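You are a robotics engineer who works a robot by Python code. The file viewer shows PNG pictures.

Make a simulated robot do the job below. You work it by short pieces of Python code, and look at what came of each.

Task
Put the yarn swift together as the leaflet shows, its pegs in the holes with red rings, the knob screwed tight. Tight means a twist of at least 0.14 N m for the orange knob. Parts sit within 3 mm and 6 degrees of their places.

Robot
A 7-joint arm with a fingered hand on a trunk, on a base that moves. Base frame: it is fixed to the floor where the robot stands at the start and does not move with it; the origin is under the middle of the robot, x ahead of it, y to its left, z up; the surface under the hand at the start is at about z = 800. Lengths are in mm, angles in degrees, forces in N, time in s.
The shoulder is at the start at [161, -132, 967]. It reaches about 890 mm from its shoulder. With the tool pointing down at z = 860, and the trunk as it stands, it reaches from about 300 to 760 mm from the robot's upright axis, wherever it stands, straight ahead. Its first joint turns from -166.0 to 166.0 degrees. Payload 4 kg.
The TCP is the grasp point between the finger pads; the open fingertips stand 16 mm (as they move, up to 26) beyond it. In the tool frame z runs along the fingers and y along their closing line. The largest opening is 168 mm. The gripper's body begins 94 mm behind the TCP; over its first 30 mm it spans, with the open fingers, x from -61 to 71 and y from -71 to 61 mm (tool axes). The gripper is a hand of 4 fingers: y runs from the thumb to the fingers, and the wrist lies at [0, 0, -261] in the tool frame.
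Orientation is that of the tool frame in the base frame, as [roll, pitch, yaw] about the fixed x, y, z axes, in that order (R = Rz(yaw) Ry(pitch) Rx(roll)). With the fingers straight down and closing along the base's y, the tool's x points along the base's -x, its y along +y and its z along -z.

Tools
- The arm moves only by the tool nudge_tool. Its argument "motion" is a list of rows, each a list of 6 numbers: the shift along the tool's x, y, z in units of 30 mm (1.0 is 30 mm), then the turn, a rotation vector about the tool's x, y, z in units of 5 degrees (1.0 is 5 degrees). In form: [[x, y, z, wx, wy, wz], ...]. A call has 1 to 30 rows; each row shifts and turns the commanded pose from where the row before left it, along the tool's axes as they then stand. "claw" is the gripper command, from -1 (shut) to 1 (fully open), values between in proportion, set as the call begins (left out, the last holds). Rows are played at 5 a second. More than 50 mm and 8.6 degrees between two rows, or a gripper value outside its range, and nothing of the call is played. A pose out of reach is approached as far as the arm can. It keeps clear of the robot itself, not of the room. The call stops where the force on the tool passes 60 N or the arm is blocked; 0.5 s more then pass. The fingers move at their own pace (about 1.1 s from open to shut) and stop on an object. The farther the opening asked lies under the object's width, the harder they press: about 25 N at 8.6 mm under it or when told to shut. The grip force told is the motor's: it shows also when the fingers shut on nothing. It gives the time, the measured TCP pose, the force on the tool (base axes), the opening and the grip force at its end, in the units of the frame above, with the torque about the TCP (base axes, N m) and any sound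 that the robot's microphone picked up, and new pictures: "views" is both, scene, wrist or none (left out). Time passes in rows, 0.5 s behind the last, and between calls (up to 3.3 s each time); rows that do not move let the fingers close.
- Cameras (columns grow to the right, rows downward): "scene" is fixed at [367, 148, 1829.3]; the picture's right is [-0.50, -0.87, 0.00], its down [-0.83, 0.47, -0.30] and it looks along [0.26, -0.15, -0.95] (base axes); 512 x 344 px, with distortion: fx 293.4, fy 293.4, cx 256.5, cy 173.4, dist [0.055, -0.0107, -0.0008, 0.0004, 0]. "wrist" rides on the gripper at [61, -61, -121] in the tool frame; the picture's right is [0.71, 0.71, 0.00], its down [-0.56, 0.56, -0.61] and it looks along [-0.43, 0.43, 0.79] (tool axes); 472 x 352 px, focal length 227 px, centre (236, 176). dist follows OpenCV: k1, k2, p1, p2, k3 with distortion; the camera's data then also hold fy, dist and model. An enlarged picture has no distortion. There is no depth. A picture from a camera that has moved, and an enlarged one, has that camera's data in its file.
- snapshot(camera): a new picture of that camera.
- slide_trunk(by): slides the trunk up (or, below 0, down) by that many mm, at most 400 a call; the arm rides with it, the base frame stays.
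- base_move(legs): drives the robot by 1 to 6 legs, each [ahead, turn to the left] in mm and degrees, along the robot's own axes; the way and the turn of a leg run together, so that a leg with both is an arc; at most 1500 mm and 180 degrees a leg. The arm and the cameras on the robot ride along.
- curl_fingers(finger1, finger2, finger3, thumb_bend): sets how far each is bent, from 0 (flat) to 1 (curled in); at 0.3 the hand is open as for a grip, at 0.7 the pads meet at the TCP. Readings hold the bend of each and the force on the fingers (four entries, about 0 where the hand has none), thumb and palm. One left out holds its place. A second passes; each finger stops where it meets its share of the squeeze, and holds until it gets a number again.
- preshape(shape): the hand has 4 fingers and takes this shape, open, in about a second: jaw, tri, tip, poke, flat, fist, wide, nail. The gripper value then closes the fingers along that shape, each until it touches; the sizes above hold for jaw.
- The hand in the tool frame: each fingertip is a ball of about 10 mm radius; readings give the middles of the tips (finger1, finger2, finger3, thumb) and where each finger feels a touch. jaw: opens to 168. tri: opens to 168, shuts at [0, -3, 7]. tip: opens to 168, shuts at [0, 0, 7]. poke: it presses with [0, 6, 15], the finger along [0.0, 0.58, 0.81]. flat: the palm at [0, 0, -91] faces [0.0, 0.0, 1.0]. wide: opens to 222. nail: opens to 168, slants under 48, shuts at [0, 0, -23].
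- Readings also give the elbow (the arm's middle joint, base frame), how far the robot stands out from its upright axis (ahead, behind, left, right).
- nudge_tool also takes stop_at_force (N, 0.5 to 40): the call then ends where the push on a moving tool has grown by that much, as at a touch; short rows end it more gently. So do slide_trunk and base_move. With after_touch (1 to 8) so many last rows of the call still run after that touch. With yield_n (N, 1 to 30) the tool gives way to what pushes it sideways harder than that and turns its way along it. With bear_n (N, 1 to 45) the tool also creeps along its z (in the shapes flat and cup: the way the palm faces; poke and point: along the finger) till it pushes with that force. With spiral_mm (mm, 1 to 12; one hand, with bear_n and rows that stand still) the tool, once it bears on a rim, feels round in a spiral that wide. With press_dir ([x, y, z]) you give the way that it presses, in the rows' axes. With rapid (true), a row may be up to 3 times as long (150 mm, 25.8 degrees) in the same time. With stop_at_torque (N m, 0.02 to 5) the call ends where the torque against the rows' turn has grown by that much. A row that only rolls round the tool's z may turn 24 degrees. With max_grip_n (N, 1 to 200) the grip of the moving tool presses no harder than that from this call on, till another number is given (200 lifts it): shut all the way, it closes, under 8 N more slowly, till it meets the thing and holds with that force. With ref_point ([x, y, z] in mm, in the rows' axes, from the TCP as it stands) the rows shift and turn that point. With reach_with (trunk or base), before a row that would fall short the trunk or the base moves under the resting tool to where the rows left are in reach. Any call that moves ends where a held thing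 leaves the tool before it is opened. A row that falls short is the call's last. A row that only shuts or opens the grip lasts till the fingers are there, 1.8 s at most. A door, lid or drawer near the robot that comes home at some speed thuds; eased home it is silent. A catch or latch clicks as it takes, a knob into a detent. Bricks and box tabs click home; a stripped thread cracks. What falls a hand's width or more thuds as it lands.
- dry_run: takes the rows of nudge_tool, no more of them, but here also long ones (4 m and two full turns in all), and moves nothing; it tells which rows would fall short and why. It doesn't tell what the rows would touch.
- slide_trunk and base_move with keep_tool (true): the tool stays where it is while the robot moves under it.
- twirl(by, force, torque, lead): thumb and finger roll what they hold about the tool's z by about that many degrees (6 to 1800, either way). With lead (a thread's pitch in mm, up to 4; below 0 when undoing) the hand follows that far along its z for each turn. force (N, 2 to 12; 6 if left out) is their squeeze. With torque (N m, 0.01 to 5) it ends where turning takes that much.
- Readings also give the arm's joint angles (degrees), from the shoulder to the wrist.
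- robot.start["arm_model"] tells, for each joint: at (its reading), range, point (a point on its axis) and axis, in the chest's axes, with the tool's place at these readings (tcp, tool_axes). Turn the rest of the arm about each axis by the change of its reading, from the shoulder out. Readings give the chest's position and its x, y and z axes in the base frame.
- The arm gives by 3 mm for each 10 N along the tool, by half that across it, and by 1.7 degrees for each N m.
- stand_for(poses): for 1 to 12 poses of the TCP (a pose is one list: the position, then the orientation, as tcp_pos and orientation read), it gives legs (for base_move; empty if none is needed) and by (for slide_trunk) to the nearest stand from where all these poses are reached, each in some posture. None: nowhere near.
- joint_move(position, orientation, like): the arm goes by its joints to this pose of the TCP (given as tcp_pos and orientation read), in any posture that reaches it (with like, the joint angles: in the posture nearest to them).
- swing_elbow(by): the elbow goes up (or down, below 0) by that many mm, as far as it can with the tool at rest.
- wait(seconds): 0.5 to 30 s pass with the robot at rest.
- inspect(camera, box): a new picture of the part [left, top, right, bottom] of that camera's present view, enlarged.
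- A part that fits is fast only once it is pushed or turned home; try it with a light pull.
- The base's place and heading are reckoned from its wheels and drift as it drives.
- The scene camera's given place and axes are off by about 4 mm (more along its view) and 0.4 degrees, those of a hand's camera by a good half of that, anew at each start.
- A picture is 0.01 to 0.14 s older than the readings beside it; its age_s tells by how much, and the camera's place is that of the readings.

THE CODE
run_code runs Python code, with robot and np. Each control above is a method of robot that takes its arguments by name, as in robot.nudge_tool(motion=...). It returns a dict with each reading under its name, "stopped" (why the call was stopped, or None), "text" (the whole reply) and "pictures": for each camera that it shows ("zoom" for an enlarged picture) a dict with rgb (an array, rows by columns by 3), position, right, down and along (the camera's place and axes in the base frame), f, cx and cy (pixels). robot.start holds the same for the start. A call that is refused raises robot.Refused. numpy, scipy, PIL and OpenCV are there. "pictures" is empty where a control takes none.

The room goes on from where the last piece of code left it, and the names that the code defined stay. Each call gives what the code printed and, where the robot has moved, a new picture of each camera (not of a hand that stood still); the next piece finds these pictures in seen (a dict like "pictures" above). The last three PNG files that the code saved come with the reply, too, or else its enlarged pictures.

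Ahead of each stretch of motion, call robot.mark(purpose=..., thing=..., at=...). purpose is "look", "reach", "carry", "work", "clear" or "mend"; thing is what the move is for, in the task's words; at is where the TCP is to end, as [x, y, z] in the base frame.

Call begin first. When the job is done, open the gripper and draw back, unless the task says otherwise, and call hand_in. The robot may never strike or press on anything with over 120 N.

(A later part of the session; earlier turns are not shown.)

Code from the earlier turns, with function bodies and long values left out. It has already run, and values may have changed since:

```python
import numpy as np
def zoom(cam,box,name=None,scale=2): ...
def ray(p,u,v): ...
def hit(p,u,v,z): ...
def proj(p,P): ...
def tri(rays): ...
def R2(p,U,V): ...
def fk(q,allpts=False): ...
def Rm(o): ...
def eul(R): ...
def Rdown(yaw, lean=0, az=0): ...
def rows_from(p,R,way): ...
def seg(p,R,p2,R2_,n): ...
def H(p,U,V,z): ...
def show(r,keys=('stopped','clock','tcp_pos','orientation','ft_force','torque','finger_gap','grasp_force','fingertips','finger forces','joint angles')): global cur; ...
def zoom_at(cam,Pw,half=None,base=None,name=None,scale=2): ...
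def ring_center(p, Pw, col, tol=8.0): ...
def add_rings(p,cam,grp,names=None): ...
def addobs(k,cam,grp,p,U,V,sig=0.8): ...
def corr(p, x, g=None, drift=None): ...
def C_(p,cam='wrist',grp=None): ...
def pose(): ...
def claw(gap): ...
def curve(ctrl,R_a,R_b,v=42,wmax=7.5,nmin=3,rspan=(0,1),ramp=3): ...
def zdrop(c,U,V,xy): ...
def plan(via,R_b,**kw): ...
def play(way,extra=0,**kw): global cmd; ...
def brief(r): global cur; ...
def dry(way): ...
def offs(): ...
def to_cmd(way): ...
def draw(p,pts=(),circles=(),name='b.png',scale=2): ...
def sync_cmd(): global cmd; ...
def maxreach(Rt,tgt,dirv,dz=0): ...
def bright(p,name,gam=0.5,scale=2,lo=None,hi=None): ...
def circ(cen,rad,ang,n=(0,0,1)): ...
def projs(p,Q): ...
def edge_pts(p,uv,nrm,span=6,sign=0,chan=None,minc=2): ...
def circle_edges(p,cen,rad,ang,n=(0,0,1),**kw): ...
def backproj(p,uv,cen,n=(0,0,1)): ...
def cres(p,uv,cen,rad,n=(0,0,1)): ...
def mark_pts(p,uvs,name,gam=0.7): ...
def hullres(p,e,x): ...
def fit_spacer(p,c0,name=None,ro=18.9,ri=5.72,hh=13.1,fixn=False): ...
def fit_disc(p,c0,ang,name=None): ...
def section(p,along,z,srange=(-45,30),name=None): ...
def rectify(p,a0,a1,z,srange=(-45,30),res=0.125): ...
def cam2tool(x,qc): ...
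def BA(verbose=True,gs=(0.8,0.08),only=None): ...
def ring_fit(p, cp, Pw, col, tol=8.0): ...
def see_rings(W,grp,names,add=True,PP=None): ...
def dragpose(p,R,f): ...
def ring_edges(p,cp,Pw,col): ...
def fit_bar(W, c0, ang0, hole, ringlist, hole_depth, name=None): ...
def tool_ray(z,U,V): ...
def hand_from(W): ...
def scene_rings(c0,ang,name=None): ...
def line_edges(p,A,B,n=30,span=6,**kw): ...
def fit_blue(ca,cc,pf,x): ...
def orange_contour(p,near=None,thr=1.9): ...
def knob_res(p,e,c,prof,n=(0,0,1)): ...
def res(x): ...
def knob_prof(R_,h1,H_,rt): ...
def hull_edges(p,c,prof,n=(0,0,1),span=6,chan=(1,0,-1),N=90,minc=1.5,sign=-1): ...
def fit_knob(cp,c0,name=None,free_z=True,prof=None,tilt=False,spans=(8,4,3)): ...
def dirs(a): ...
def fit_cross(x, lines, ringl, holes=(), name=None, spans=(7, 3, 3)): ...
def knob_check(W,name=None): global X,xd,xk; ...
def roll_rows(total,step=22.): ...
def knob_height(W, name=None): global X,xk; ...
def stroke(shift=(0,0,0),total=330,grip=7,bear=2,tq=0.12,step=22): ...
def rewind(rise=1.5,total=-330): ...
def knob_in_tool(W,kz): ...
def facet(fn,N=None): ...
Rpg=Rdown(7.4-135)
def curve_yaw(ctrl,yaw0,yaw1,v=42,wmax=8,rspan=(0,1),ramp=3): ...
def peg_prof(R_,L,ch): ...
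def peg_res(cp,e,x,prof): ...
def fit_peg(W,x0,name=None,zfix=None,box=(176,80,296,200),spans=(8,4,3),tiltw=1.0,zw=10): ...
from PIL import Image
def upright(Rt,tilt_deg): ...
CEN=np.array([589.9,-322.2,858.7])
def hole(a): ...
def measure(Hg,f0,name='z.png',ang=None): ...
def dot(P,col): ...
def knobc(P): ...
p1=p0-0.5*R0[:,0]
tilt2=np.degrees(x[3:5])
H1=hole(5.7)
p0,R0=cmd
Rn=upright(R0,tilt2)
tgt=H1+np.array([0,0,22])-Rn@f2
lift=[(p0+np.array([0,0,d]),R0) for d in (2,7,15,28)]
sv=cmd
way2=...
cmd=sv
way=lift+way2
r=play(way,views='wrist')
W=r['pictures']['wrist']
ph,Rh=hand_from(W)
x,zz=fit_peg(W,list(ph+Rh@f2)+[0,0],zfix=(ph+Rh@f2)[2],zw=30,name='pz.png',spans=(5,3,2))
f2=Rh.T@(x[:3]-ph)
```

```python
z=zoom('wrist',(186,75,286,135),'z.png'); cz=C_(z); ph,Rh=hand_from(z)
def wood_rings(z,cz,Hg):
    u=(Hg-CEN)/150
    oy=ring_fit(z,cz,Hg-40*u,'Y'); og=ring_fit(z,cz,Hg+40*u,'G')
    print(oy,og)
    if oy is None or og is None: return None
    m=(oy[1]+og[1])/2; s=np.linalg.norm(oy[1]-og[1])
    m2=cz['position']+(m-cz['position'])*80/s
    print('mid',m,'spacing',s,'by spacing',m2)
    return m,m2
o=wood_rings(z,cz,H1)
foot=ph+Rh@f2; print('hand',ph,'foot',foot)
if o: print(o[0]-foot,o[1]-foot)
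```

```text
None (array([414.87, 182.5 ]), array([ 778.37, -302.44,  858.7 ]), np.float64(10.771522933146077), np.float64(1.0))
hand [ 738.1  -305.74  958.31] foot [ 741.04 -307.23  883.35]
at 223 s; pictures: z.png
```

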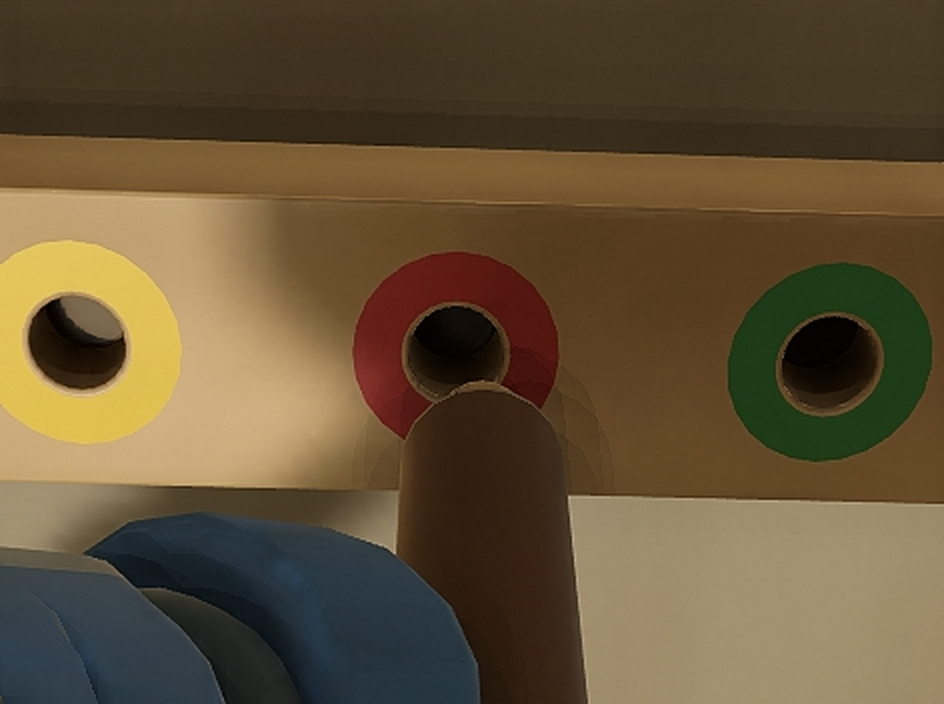

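```python
from scipy.ndimage import map_coordinates, gaussian_filter
from scipy.optimize import least_squares
def ring2(z,cz,c0,R=10.87,spans=(2.5,1.0,0.6)):
    I=gaussian_filter(z['rgb'].astype(float),(0.7,0.7,0)); I=I/(I.sum(2,keepdims=True)+10)
    c=np.array(c0,float); rr=R
    for sp in spans:
        pts=[]
        for a in np.radians(np.arange(0,360,4)):
            dd=np.array([np.cos(a),np.sin(a),0]); ts=np.linspace(rr-sp-0.3,rr+sp+0.3,61)
            uv=np.array([proj(cz,c+t*dd) for t in ts])
            if uv.min()<1 or uv[:,0].max()>I.shape[1]-2 or uv[:,1].max()>I.shape[0]-2: continue
            v=np.stack([map_coordinates(I[...,k],[uv[:,1],uv[:,0]],order=1) for k in range(3)],1)
            g=np.linalg.norm(np.gradient(v,axis=0),axis=1); k=g.argmax()
            if k<2 or k>58 or np.linalg.norm(v[0]-v[-1])<0.035: continue
            w=np.clip(g-0.5*g[k],0,None); w[abs(np.arange(61)-k)>12]=0
            pts.append(c[:2]+(w@ts/w.sum())*dd[:2])
        pts=np.array(pts)
        s=least_squares(lambda q:np.linalg.norm(pts-q[:2],axis=1)-q[2],[c[0],c[1],rr],loss='cauchy',f_scale=0.08)
        c[:2]=s.x[:2]; rr=s.x[2]
    return c,rr,int((abs(s.fun)<0.15).sum())
def three(Hg,f0,name='z.png',shift=(0,0)):
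    z=zoom('wrist',(176,70,296,140),name); cz=C_(z); ph,Rh=hand_from(z)
    u=(Hg-CEN)/150; Hg=Hg+np.array([shift[0],shift[1],0])
    o=[ring2(z,cz,Hg+k*40*u) for k in (-1,0,1)]
    for q in o: print(q)
    m=(o[0][0]+o[2][0])/2; s=np.linalg.norm(o[0][0]-o[2][0])
    m2=cz['position']+(m-cz['position'])*80/s
    foot=ph+Rh@f0
    print('hand',ph,'foot',foot,'spacing',round(s,2)); print('mid-foot',m-foot,'by spacing',m2-foot,' red-foot',o[1][0]-foot)
    return m-foot,m2-foot
e1,e2=three(H1,f2,shift=(-0.5,1))
```

```text
(array([ 698.88, -310.23,  858.7 ]), np.float64(10.93302367244284), 86)
(array([ 738.57, -306.32,  858.7 ]), np.float64(10.822815936362103), 69)
(array([ 778.2, -302.3,  858.7]), np.float64(10.727440618891393), 90)
hand [ 738.1  -305.74  958.31] foot [ 741.04 -307.23  883.35] spacing 79.71
mid-foot [ -2.51   0.97 -24.65] by spacing [ -2.45   0.66 -25.45]  red-foot [ -2.47   0.91 -24.65]
at 223 s; pictures: z.png
```

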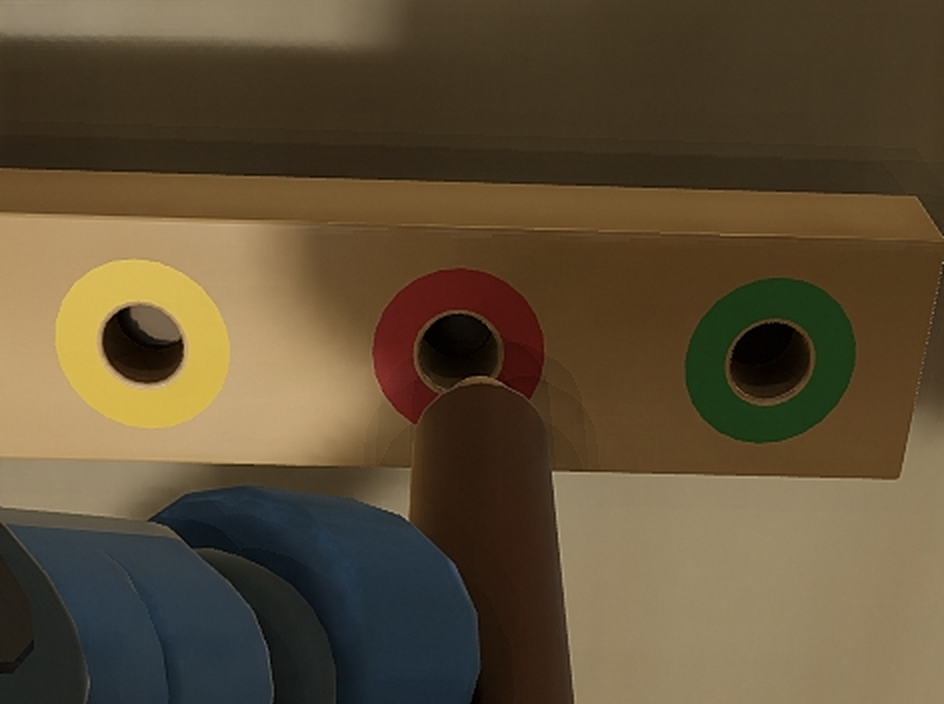

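```python
p0,R0=cmd
p1=p0+np.array([-2.1,1.1,-9.5])
way=[(p0+(p1-p0)*np.array([a,a,b]),R0) for a,b in ((0.5,0.3),(0.9,0.65),(1,0.9),(1,1))]
r=play(way,views='wrist',stop_at_force=3); W=r['pictures']['wrist']
e1,e2=three(H1,f2,shift=(-0.5,1))
z2=zoom('wrist',(216,92,256,122),'z2.png')
```

```text
clock: 224.5
tcp_pos: [736.6, -306.2, 948.5]
orientation: [178.6, 0.1, 52.5]
ft_force: [-0.9, -0.2, -0.2]
torque: [0.0, 0.01, 0.01]
finger_gap: 12.8
grasp_force: 12.5
finger forces: [0.0, 11.5, 0.0, 0.1, 11.6, 0.0]
fingertips: [[96.8, -0.4, 5.5], [0.4, 16.3, 6.3], [-97.3, -0.3, 4.8], [-0.4, -12.6, 5.7]]
touch: [-, [0.1, 10.2, 5.8], -, [0.1, -6.3, 5.1]]
joint angles: [20.5, 23.8, 34.6, 70.3, 0.1, 73.7, 0.2]
joints allow a turn about the tool's z of: [170.0, -180.0]
chest position: [140.4, 9.8, 1052.9]
meas-cmd [ 1.41 -1.24  2.05] [0.06, -0.05, 0.1]
(array([ 698.82, -309.88,  858.7 ]), np.float64(11.01875177036384), 86)
(array([ 738.85, -305.91,  858.7 ]), np.float64(10.916902142643039), 64)
(array([ 778.81, -301.85,  858.7 ]), np.float64(10.827702764507658), 90)
hand [ 736.6  -305.24  949.18] foot [ 739.51 -306.8   874.22] spacing 80.39
mid-foot [ -0.7    0.94 -15.52] by spacing [ -0.78   1.36 -14.5 ]  red-foot [ -0.67   0.89 -15.52]
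at 225 s; pictures: scene, wrist, z.png, z2.png
```

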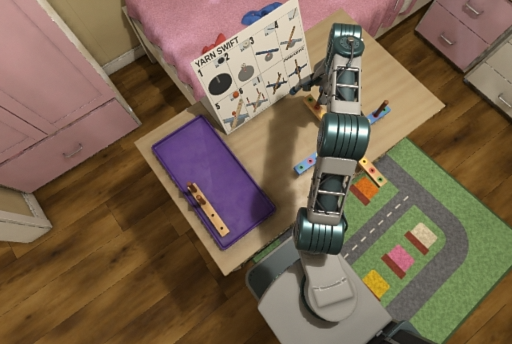

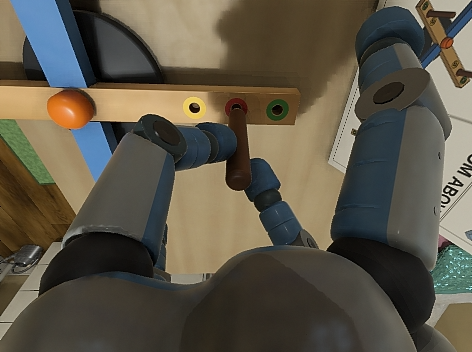

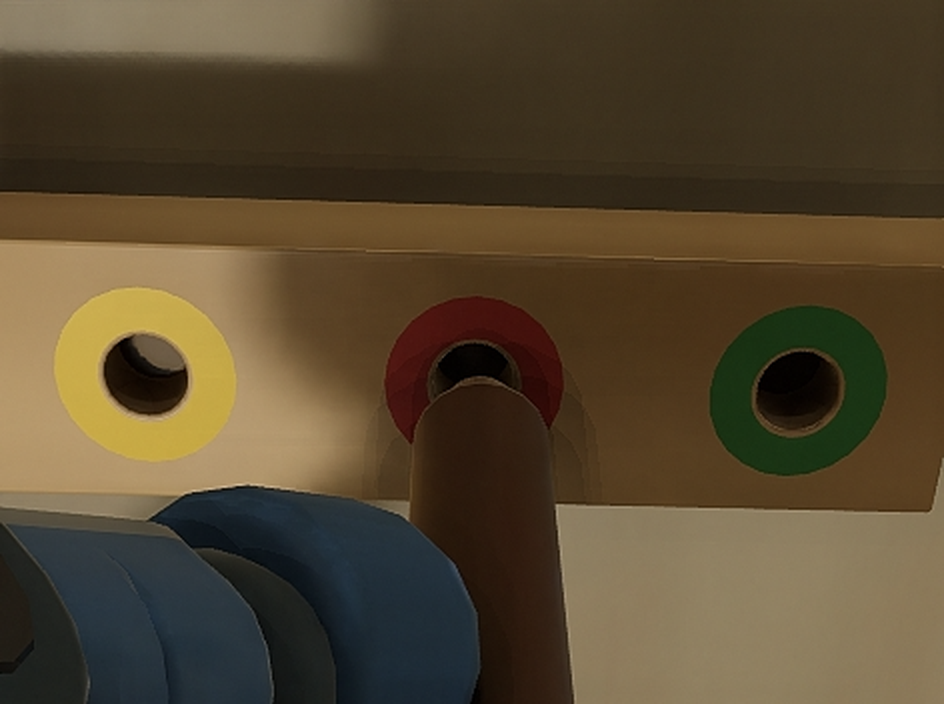

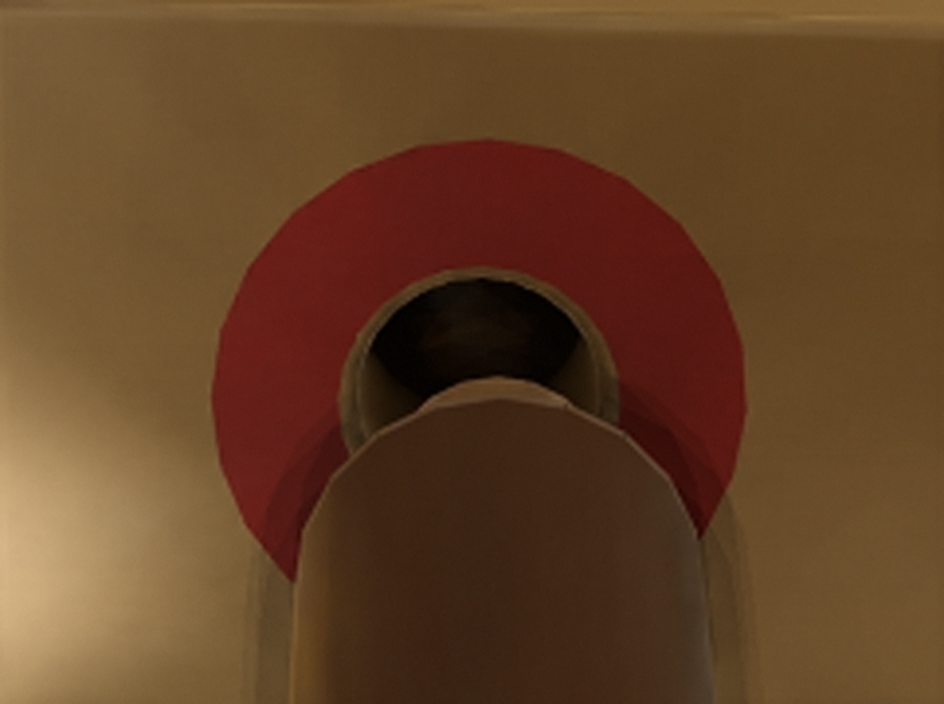

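```python
p0,R0=cmd
p1=p0+np.array([-0.7,1.4,-2.3])
way=[(p0+(p1-p0)*np.array([a,a,b]),R0) for a,b in ((0.8,0.4),(1,0.8),(1,1))]
r=play(way,views='wrist',stop_at_force=3); W=r['pictures']['wrist']
e1,e2=three(H1,f2,shift=(-0.5,1))
z2=zoom('wrist',(216,92,256,122),'z2.png')
```

```text
clock: 226.1
tcp_pos: [733.9, -304.1, 944.4]
orientation: [178.6, 0.1, 52.5]
ft_force: [0.1, 0.4, 0.3]
torque: [-0.06, 0.0, 0.01]
finger_gap: 12.8
grasp_force: 12.1
finger forces: [0.0, 11.5, 0.0, 0.1, 11.4, 0.0]
fingertips: [[96.8, -0.4, 5.5], [0.4, 16.3, 6.3], [-97.3, -0.3, 4.8], [-0.4, -12.6, 5.7]]
touch: [-, [0.0, 8.5, 6.0], -, [-0.5, -6.3, 5.9]]
joint angles: [20.2, 24.2, 34.2, 71.7, 0.0, 72.7, 0.1]
joints allow a turn about the tool's z of: [170.0, -180.0]
chest position: [140.4, 9.7, 1052.9]
meas-cmd [-0.59 -0.54  0.25] [0.06, -0.05, 0.1]
(array([ 698.37, -310.89,  858.7 ]), np.float64(10.992070414838924), 82)
(array([ 738.31, -306.83,  858.7 ]), np.float64(10.885573802789112), 62)
(array([ 778.18, -302.7 ,  858.7 ]), np.float64(10.799610920880609), 90)
hand [ 734.27 -305.01  944.51] foot [ 737.07 -306.43  869.54] spacing 80.23
mid-foot [  1.2   -0.37 -10.84] by spacing [  1.15  -0.11 -10.24]  red-foot [  1.23  -0.4  -10.84]
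at 226 s; pictures: scene, wrist, z.png, z2.png
```

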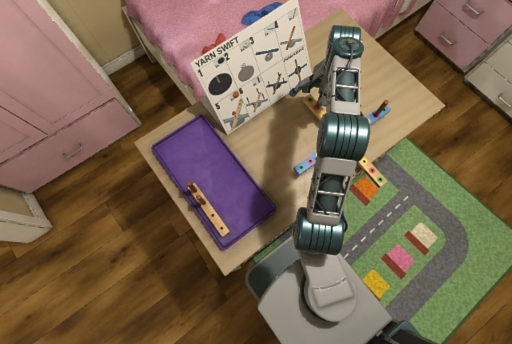

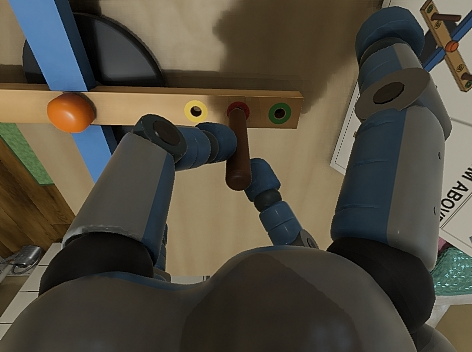

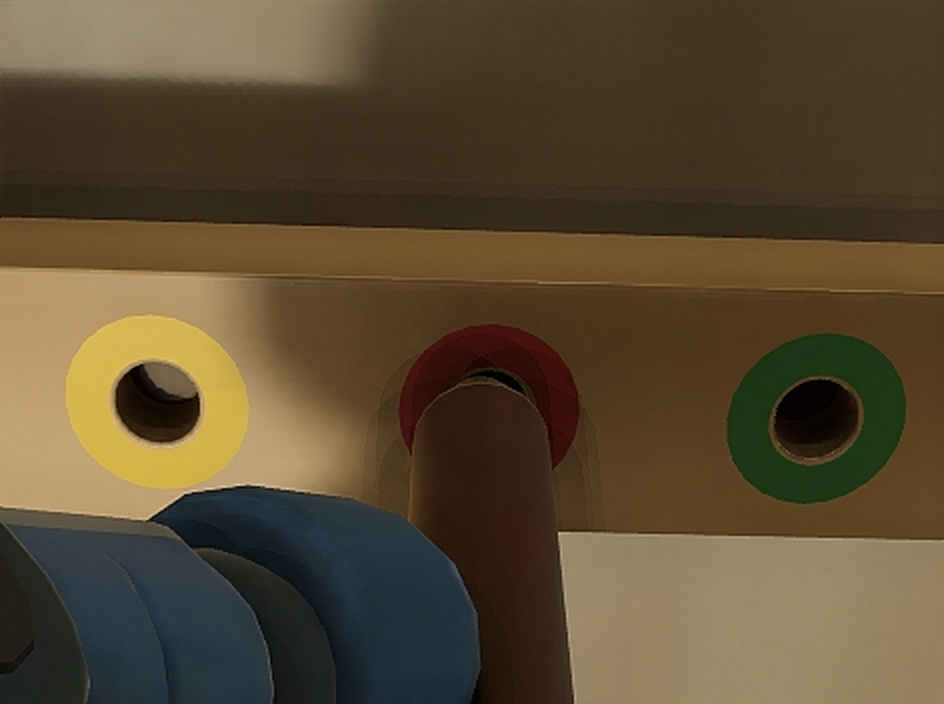

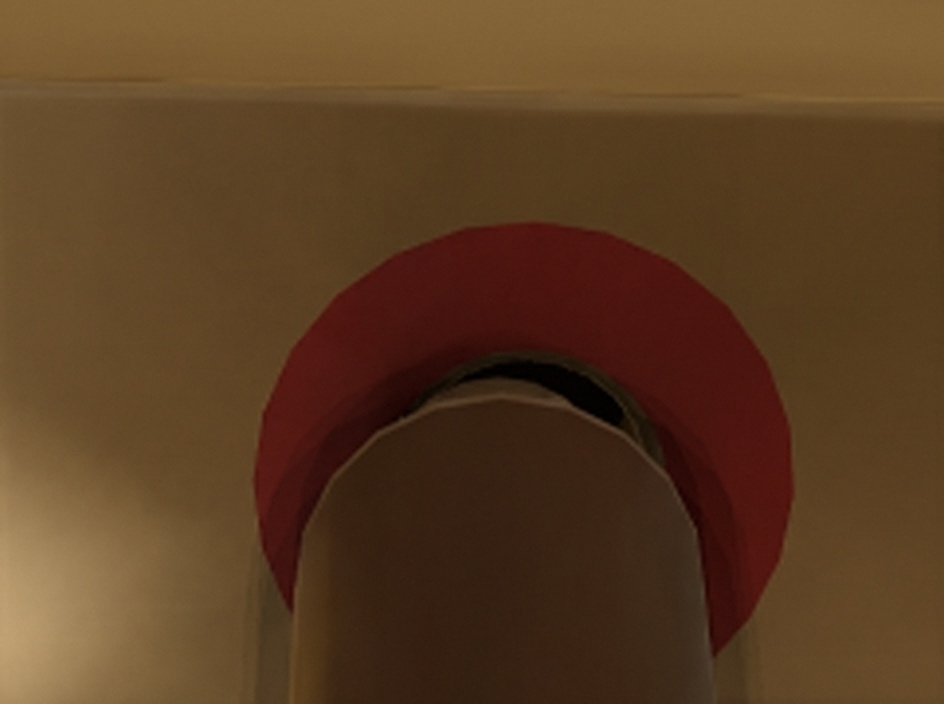

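```python
p0,R0=cmd
p1=p0+np.array([0.9,-0.1,0])
way=[(p1,R0)]+[(p1+np.array([0,0,-d]),R0) for d in (0.5,2,4,6.5,9,11,12.5)]
r=play(way,views='wrist',stop_at_force=4); W=r['pictures']['wrist']
e1,e2=three(H1,f2,shift=(-0.5,1))
z2=zoom('wrist',(216,95,256,125),'z2.png')
```

```text
clock: 228.1
tcp_pos: [734.5, -304.5, 931.9]
orientation: [178.6, 0.1, 52.5]
ft_force: [1.0, 0.3, 1.0]
torque: [0.0, 0.0, 0.02]
finger_gap: 12.8
grasp_force: 12.5
finger forces: [0.0, 11.5, 0.0, 0.0, 11.5, 0.1]
fingertips: [[96.8, -0.4, 5.5], [0.4, 16.3, 6.3], [-97.3, -0.3, 4.8], [-0.4, -12.6, 5.7]]
touch: [-, [0.1, 9.3, 6.3], -, [-0.2, -6.0, 5.3]]
joint angles: [20.0, 24.4, 35.3, 72.6, 0.1, 70.8, 0.1]
joints allow a turn about the tool's z of: [170.0, -180.0]
chest position: [140.4, 9.8, 1052.9]
meas-cmd [-0.89 -0.84  0.25] [0.06, -0.05, 0.1]
(array([ 697.61, -309.74,  858.7 ]), np.float64(10.921875035424959), 67)
(array([ 736.99, -306.37,  858.7 ]), np.float64(11.631072932662414), 23)
(array([ 776.58, -301.12,  858.7 ]), np.float64(10.661291342935543), 90)
hand [ 734.7  -304.8   931.93] foot [ 737.57 -306.15  856.96] spacing 79.44
mid-foot [-0.47  0.72  1.74] by spacing [-0.36  0.11  0.37]  red-foot [-0.58 -0.23  1.74]
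at 228 s; pictures: scene, wrist, z.png, z2.png
```

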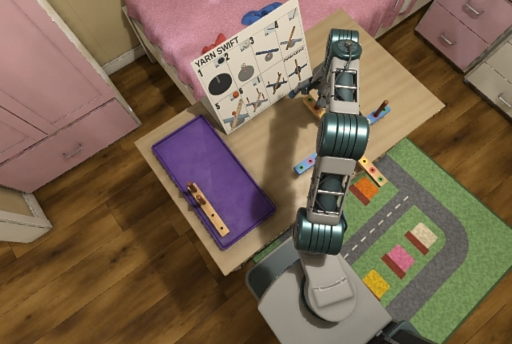

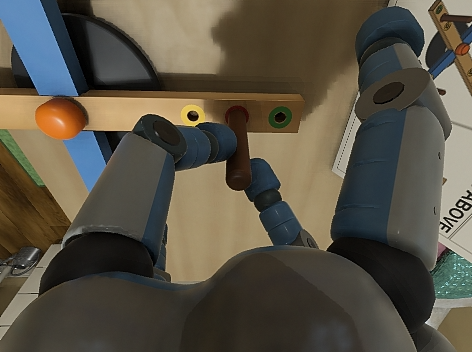

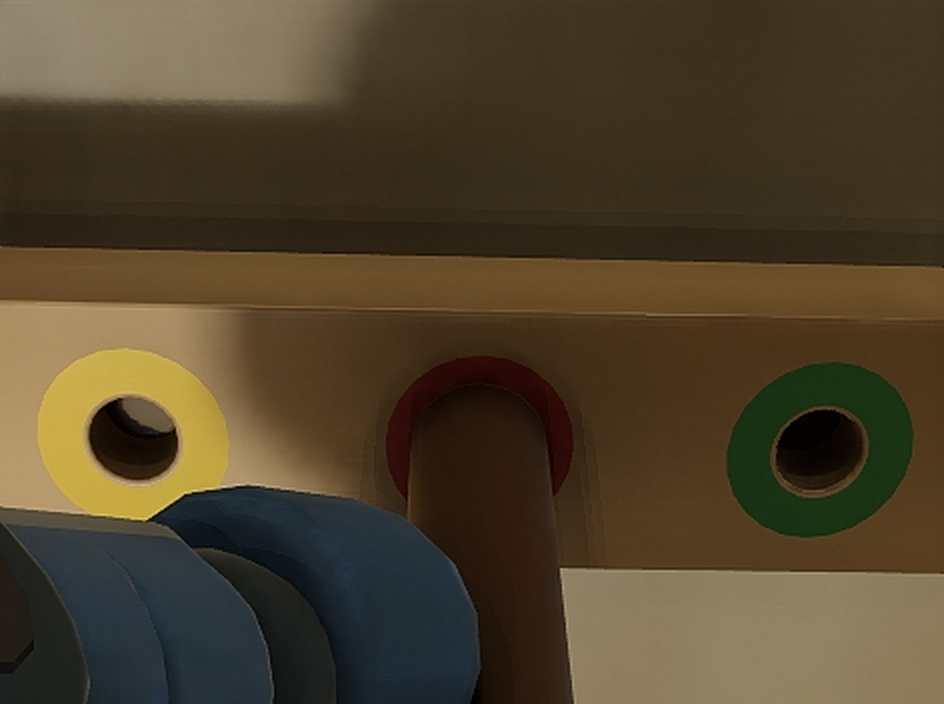

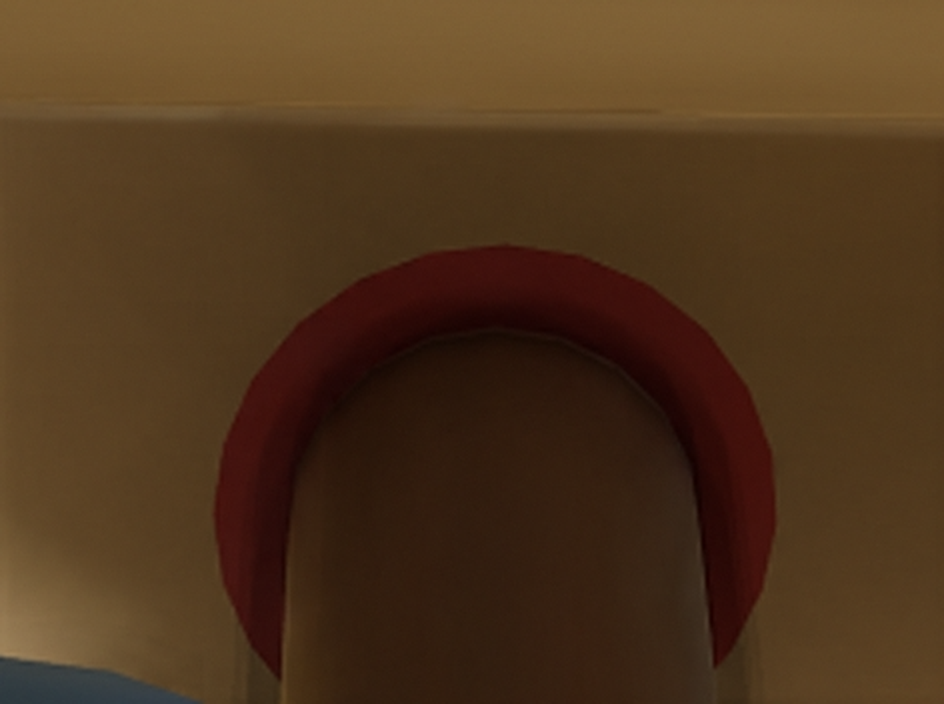

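```python
robot.mark(purpose='work',thing='second peg',at=[735,-304.5,925])
p0,R0=cmd
way=[(p0+np.array([0.3,0,-d]),R0) for d in (2,4,6,7.5,9,10)]
r=play(way,views='wrist',stop_at_force=4); W=r['pictures']['wrist']
print(r['stopped'])
z=zoom('wrist',(176,70,296,140),'z.png')
z2=zoom('wrist',(216,95,256,125),'z2.png')
```

```text
clock: 229.5
tcp_pos: [736.1, -304.2, 928.3]
orientation: [178.6, 0.1, 52.5]
ft_force: [-0.2, 0.3, -0.2]
torque: [-0.01, 0.0, 0.01]
finger_gap: 13.3
grasp_force: 12.2
finger forces: [0.0, 11.9, 0.1, 0.0, 12.0, 0.1]
fingertips: [[96.8, -0.4, 5.5], [0.4, 16.3, 6.3], [-97.3, -0.3, 4.8], [-0.4, -12.6, 5.7]]
touch: [-, [0.2, 9.1, 6.5], -, [0.8, -6.2, 6.1]]
joint angles: [19.9, 24.4, 35.4, 72.9, 0.1, 70.4, 0.2]
joints allow a turn about the tool's z of: [170.0, -180.0]
chest position: [140.4, 9.8, 1052.9]
stopped in row 5: the force on the tool changed by as much as was asked; the commanded pose now lies on the row's line, as far along as the tool got
meas-cmd [0. 0. 0.] [0.0, 0.0, 0.0]
stopped in row 5: the force on the tool changed by as much as was asked; the commanded pose now lies on the row's line, as far along as the tool got
at 230 s; pictures: scene, wrist, z.png, z2.png
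```

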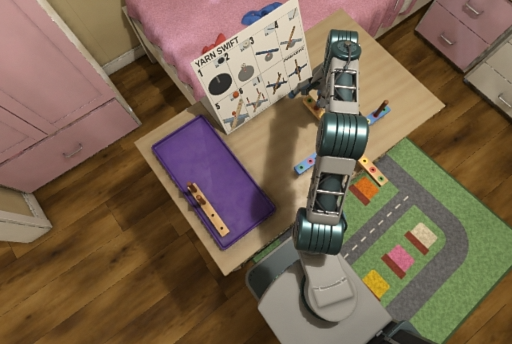

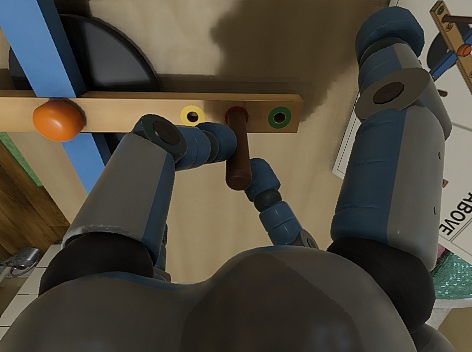

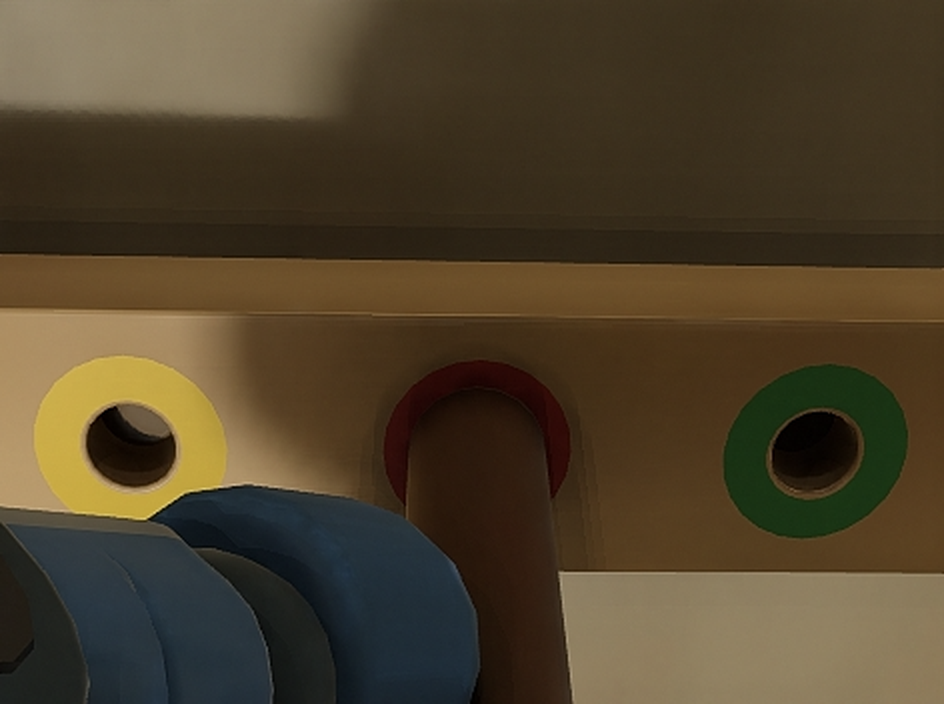

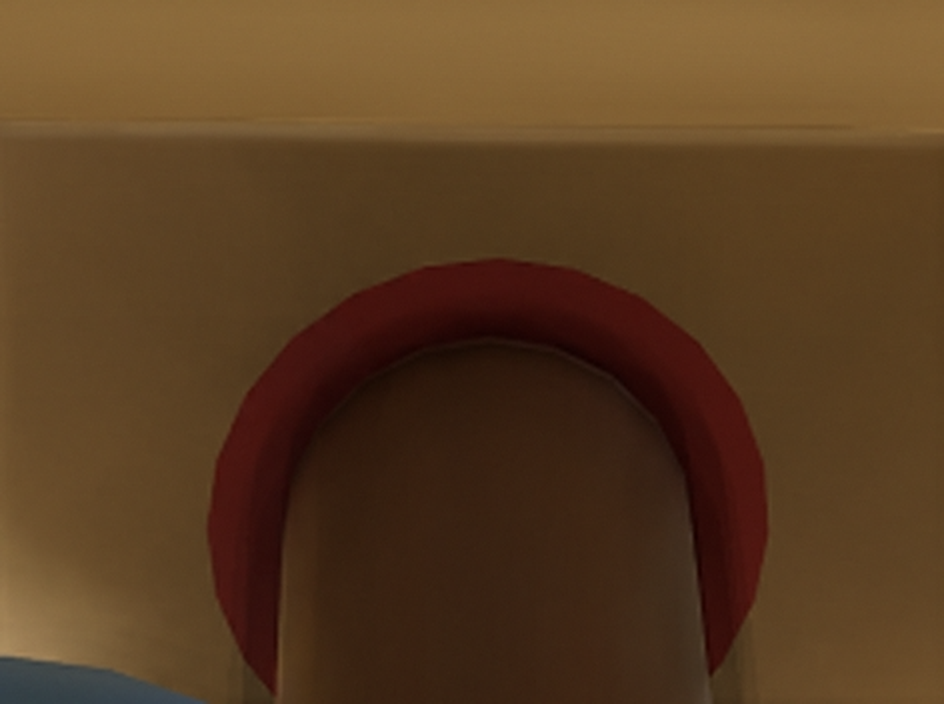

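```python
sync_cmd()
p0,R0=cmd
robot.mark(purpose='clear',thing='second peg',at=[735.5,-304.3,977])
way=[(p0+np.array([0,0,d]),R0) for d in (0.5,2,4,10,20,32,43,49)]
r=play(way,claw=claw(36),views='wrist'); W=r['pictures']['wrist']
z=zoom('wrist',(176,55,296,165),'z.png')
```

```text
cmd [ 735.99 -303.89  929.55] [178.55   0.11  52.38] meas-cmd [ 0.11 -0.31 -1.25] [0.04, 0.03, 0.12]
clock: 232.2
tcp_pos: [735.7, -302.7, 978.0]
orientation: [178.5, 0.0, 52.6]
ft_force: [0.8, -0.3, 0.0]
torque: [-0.02, -0.01, -0.01]
finger_gap: 35.4
grasp_force: 0.1
finger forces: [0.0, 0.0, 0.0, 0.0, 0.0, 0.0]
fingertips: [[124.0, 0.4, -11.8], [-1.0, 26.7, 6.7], [-124.4, 0.2, -13.0], [0.0, -28.6, 6.9]]
joint angles: [21.4, 22.2, 33.2, 66.4, 0.2, 78.9, 0.7]
joints allow a turn about the tool's z of: [230.0, -180.0]
chest position: [140.9, 10.0, 1052.2]
meas-cmd [-0.29  1.19 -0.55] [0.06, -0.11, 0.22]
at 232 s; pictures: scene, wrist, z.png
```

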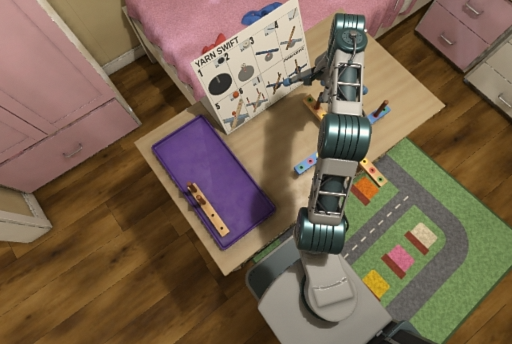

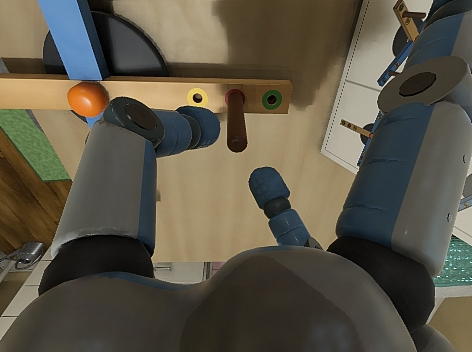

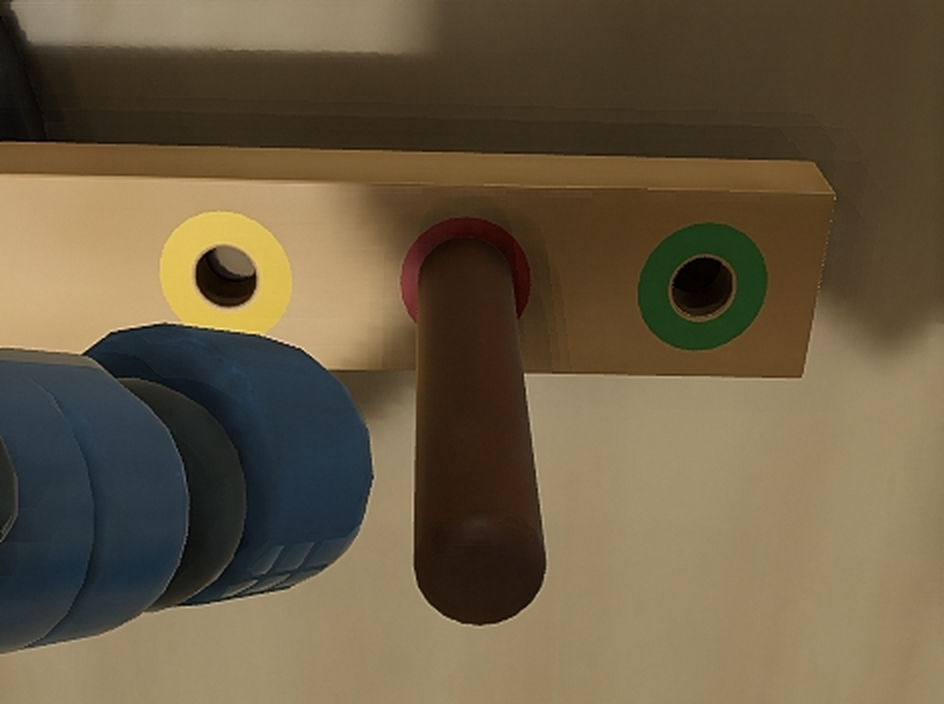

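```python
P3=np.array([638.2,220.6,820.])
g=P3+np.array([0,0,76.5])-1.2*Rpg[:,1]
pre=g+np.array([0,0,42.])
robot.mark(purpose='reach',thing='third peg',at=[float(v) for v in g])
p0,R0=cmd
way=plan([p0+np.array([-2,10,25.]),np.array([680,0,1000.]),np.array([pre[0],pre[1]-5,990.]),pre],Rpg)
way+= [(g+np.array([0,0,d]),Rpg) for d in (33,22,11,4,0)]
for p,_ in way: print(p)
r=play(way,views='both'); W=r['pictures']['wrist']
x,zz=fit_peg(W,[638.2,220.6,821,0,0],name='pz.png',zfix=821,zw=0.3)
print(hand_from(W)[0])
print(scene_rings(CEN,6.2))
```

```text
[ 734.31 -294.96  984.19]
[ 729.89 -271.21  989.08]
[ 722.89 -233.65  992.68]
[ 715.36 -193.26  994.59]
[ 707.79 -152.84  995.41]
[ 700.2  -112.42  995.44]
[692.6  -72.01 994.79]
[684.97 -31.62 993.5 ]
[677.34   8.75 991.5 ]
[669.69  49.06 988.69]
[662.05  89.28 984.82]
[654.42 129.33 979.41]
[646.89 168.94 971.38]
[640.66 201.96 959.7 ]
[637.63 218.64 946.18]
[637.25 221.33 938.5 ]
[637.25 221.33 929.5 ]
[637.25 221.33 918.5 ]
[637.25 221.33 907.5 ]
[637.25 221.33 900.5 ]
[637.25 221.33 896.5 ]
clock: 237.5
tcp_pos: [635.9, 221.5, 896.0]
orientation: [179.7, 0.0, 52.3]
ft_force: [-0.4, 0.4, -0.5]
torque: [0.0, -0.02, 0.0]
finger_gap: 35.0
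grasp_force: 0.1
finger forces: [0.0, 0.0, 0.1, 0.0, 0.0, 0.1]
fingertips: [[124.0, 0.4, -11.8], [-1.0, 26.7, 6.7], [-124.2, -0.5, -12.7], [0.0, -28.6, 6.9]]
joint angles: [-29.6, 20.9, 10.0, 118.5, -1.0, 51.8, 54.3]
joints allow a turn about the tool's z of: [120.0, -250.0]
chest position: [128.1, 23.2, 1051.5]
meas-cmd [-1.35  0.17 -0.5 ] [-0.18, -0.24, -0.1]
peg foot [637.68 220.21 820.79] tilt [ 0.07 -0.34] in tool [ 0.77  0.7  75.01] res 0.0314079897468158 197
[636.28 220.34 895.8 ]
scene: centre [ 589.77 -321.52  858.7 ] heading 6.04 scale 1.0002 [ 190  110 -150 -190 -110]
[[   0.99    0.11   -0.  ]
 [ 589.77 -321.52  858.7 ]]
at 238 s; pictures: scene, wrist, pz.png
```

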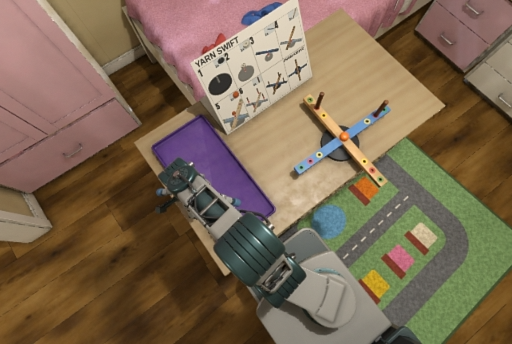

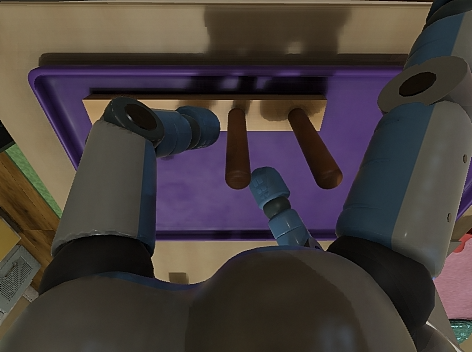

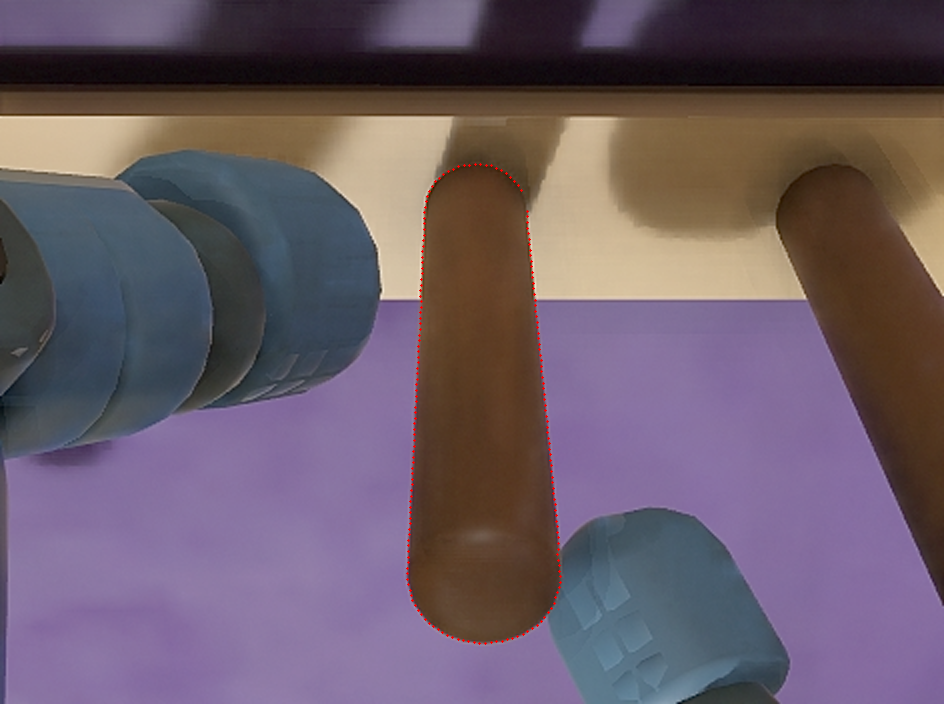

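```python
p0,R0=cmd
r=play([(p0,R0)]*3,claw=-1,max_grip_n=12,views='wrist'); W=r['pictures']['wrist']
x,zz=fit_peg(W,[637.8,220.3,821,0.01,-0.01],name='pz.png',zfix=821,zw=0.5,spans=(6,3,2))
ph,Rh=hand_from(W); f3=Rh.T@(x[:3]-ph); tilt3=np.degrees(x[3:5]); print(f3,tilt3)
```

```text
clock: 239.6
tcp_pos: [636.1, 221.1, 895.9]
orientation: [179.7, 0.1, 52.3]
ft_force: [0.4, -0.1, -0.4]
mean force: [0.13, -0.02, 0.06]
torque: [-0.04, -0.02, 0.01]
finger_gap: 11.5
grasp_force: 12.4
finger forces: [0.0, 11.9, 0.0, 0.0, 11.9, 0.0]
fingertips: [[105.2, -0.2, 2.2], [0.7, 16.1, 6.5], [-103.6, 0.1, 2.2], [-0.4, -13.1, 5.9]]
touch: [-, [0.4, 10.2, 5.7], -, [0.4, -5.7, 6.7]]
joint angles: [-29.6, 20.9, 10.0, 118.5, -0.9, 51.8, 54.2]
joints allow a turn about the tool's z of: [120.0, -250.0]
chest position: [128.2, 23.2, 1051.5]
meas-cmd [-1.15 -0.23 -0.6 ] [-0.26, -0.18, -0.1]
peg foot [637.05 220.37 821.66] tilt [ 1.15 -1.13] in tool [ 0.74 -0.18 74.06] res 0.03894698634192606 171
[ 0.74 -0.18 74.06] [ 1.15 -1.13]
at 240 s; pictures: scene, wrist, pz.png
```

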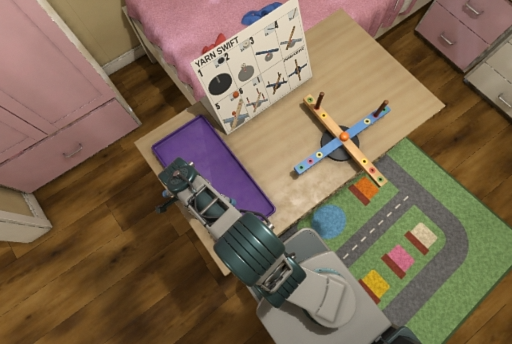

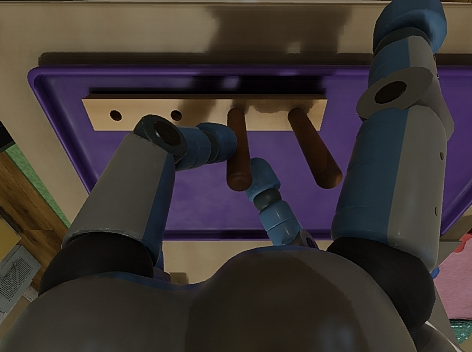

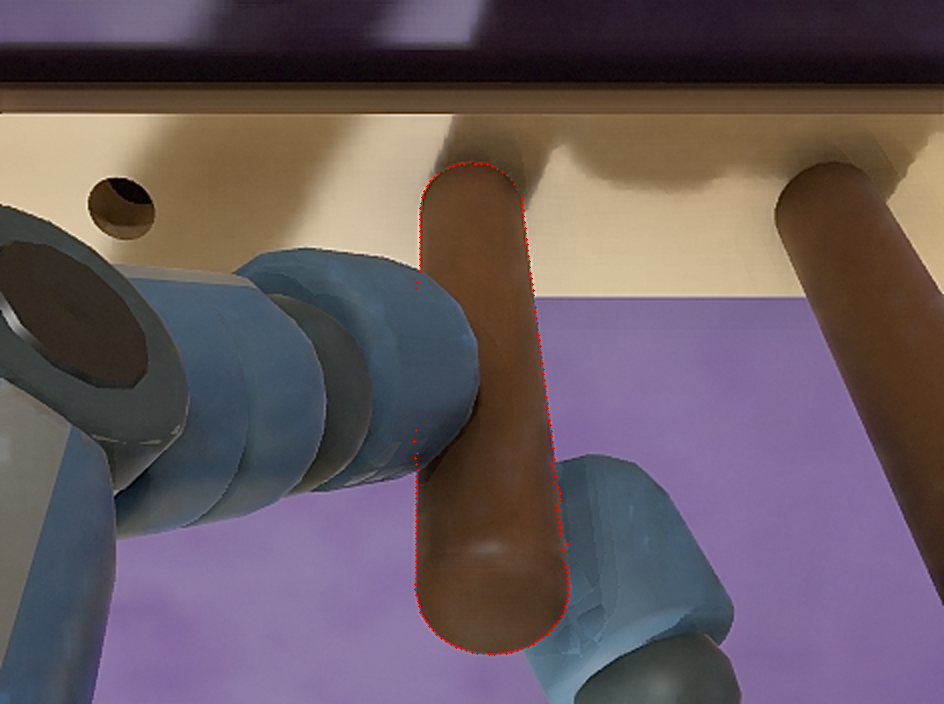

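```python
H3=hole(186.05); print(H3)
p0,R0=cmd
Rn=upright(R0,tilt3*0.65)
f3=np.array([0.9,0.6,74.8])
tgt=H3+np.array([0,0,19])-Rn@f3
b0=p0+np.array([-0.5,0,0])
lift=[(b0+np.array([0,0,d]),R0) for d in (2,7,15,28)]
way2=curve([lift[-1][0],lift[-1][0]+np.array([0,0,75.]),np.array([570,40,1005.]),np.array([tgt[0]+6,tgt[1]+18,1005.]),tgt+np.array([0,0,3.])],R0,Rn,ramp=2)
way=lift+way2+[(tgt,Rn)]
for p,_ in way: print(p)
d=dry(way)
```

```text
[ 440.74 -338.01  858.7 ]
[636.75 221.33 898.5 ]
[636.75 221.33 903.5 ]
[636.75 221.33 911.5 ]
[636.75 221.33 924.5 ]
[635.48 217.86 940.17]
[626.17 192.28 963.65]
[613.13 156.21 976.84]
[599.64 118.69 984.59]
[586.05  80.73 989.57]
[572.44  42.58 992.81]
[558.84   4.35 994.82]
[545.25 -33.93 995.85]
[531.69 -72.23 996.04]
[ 518.16 -110.54  995.45]
[ 504.66 -148.84  994.06]
[ 491.2  -187.11  991.77]
[ 477.79 -225.31  988.39]
[ 464.46 -263.37  983.45]
[ 451.32 -301.02  975.72]
[ 441.4  -329.61  964.21]
[ 438.74 -337.4   955.48]
[ 438.74 -337.4   952.48]
22 every row is in reach
fingertips at the last pose, as now bent (base frame): [[503.0, -254.0, 950.0], [451.0, -347.0, 947.0], [375.0, -420.0, 951.0], [428.0, -330.0, 946.0]]
at 240 s; pictures: scene, wrist
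```

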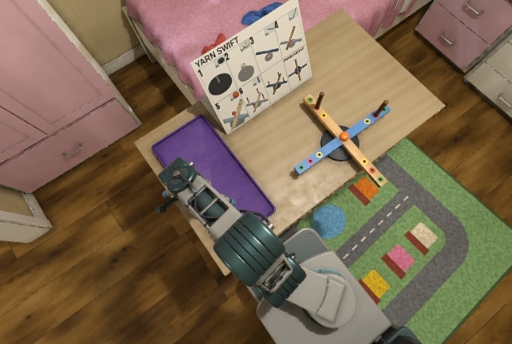

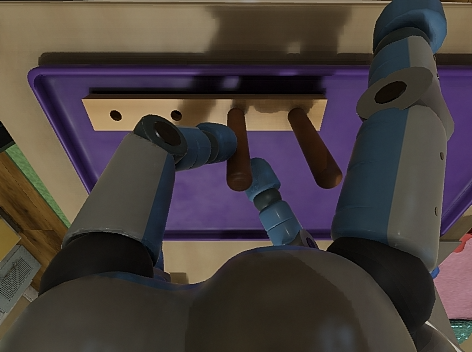

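```python
robot.mark(purpose='carry',thing='third peg',at=[439,-337.5,932])
r=play(way,views='wrist'); W=r['pictures']['wrist']
ph,Rh=hand_from(W)
x,zz=fit_peg(W,list(ph+Rh@f3)+[0,0],zfix=(ph+Rh@f3)[2],zw=30,name='pz.png',spans=(5,3,2))
f3=Rh.T@(x[:3]-ph); print(f3)
e1,e2=three(H3,f3)
```

```text
clock: 245.3
tcp_pos: [444.3, -342.7, 949.2]
orientation: [179.1, 0.1, 52.6]
ft_force: [0.4, 0.0, 0.1]
torque: [-0.03, -0.03, -0.04]
finger_gap: 10.9
grasp_force: 12.2
finger forces: [0.0, 11.2, 0.0, 0.1, 11.4, 0.0]
fingertips: [[97.2, -0.4, 5.3], [0.7, 16.1, 6.5], [-96.3, 0.4, 5.0], [0.9, -12.8, 7.1]]
touch: [-, [0.1, 8.2, 5.7], -, [-0.6, -5.8, 6.8]]
joint angles: [41.2, 34.4, -3.2, 122.2, -0.7, 60.4, -30.5]
joints allow a turn about the tool's z of: [210.0, -160.0]
chest position: [138.0, 14.3, 1052.3]
meas-cmd [ 5.56 -5.3  -3.28] [0.11, 0.1, 0.2]
peg foot [ 446.83 -345.18  876.35] tilt [-1.03  0.26] in tool [ 0.97  2.18 74.83] res 0.06628542514729663 167
[ 0.97  2.18 74.83]
(array([ 479.74, -333.93,  858.7 ]), np.float64(11.051329769833238), 61)
(array([ 439.83, -338.04,  858.7 ]), np.float64(10.919315440920865), 77)
(array([ 399.87, -342.33,  858.7 ]), np.float64(10.854068135595615), 90)
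hand [ 443.53 -343.7   951.13] foot [ 446.83 -345.18  876.35] spacing 80.31
mid-foot [ -7.03   7.05 -17.65] by spacing [ -7.06   7.36 -16.83]  red-foot [ -7.     7.14 -17.65]
at 245 s; pictures: scene, wrist, pz.png, z.png
```

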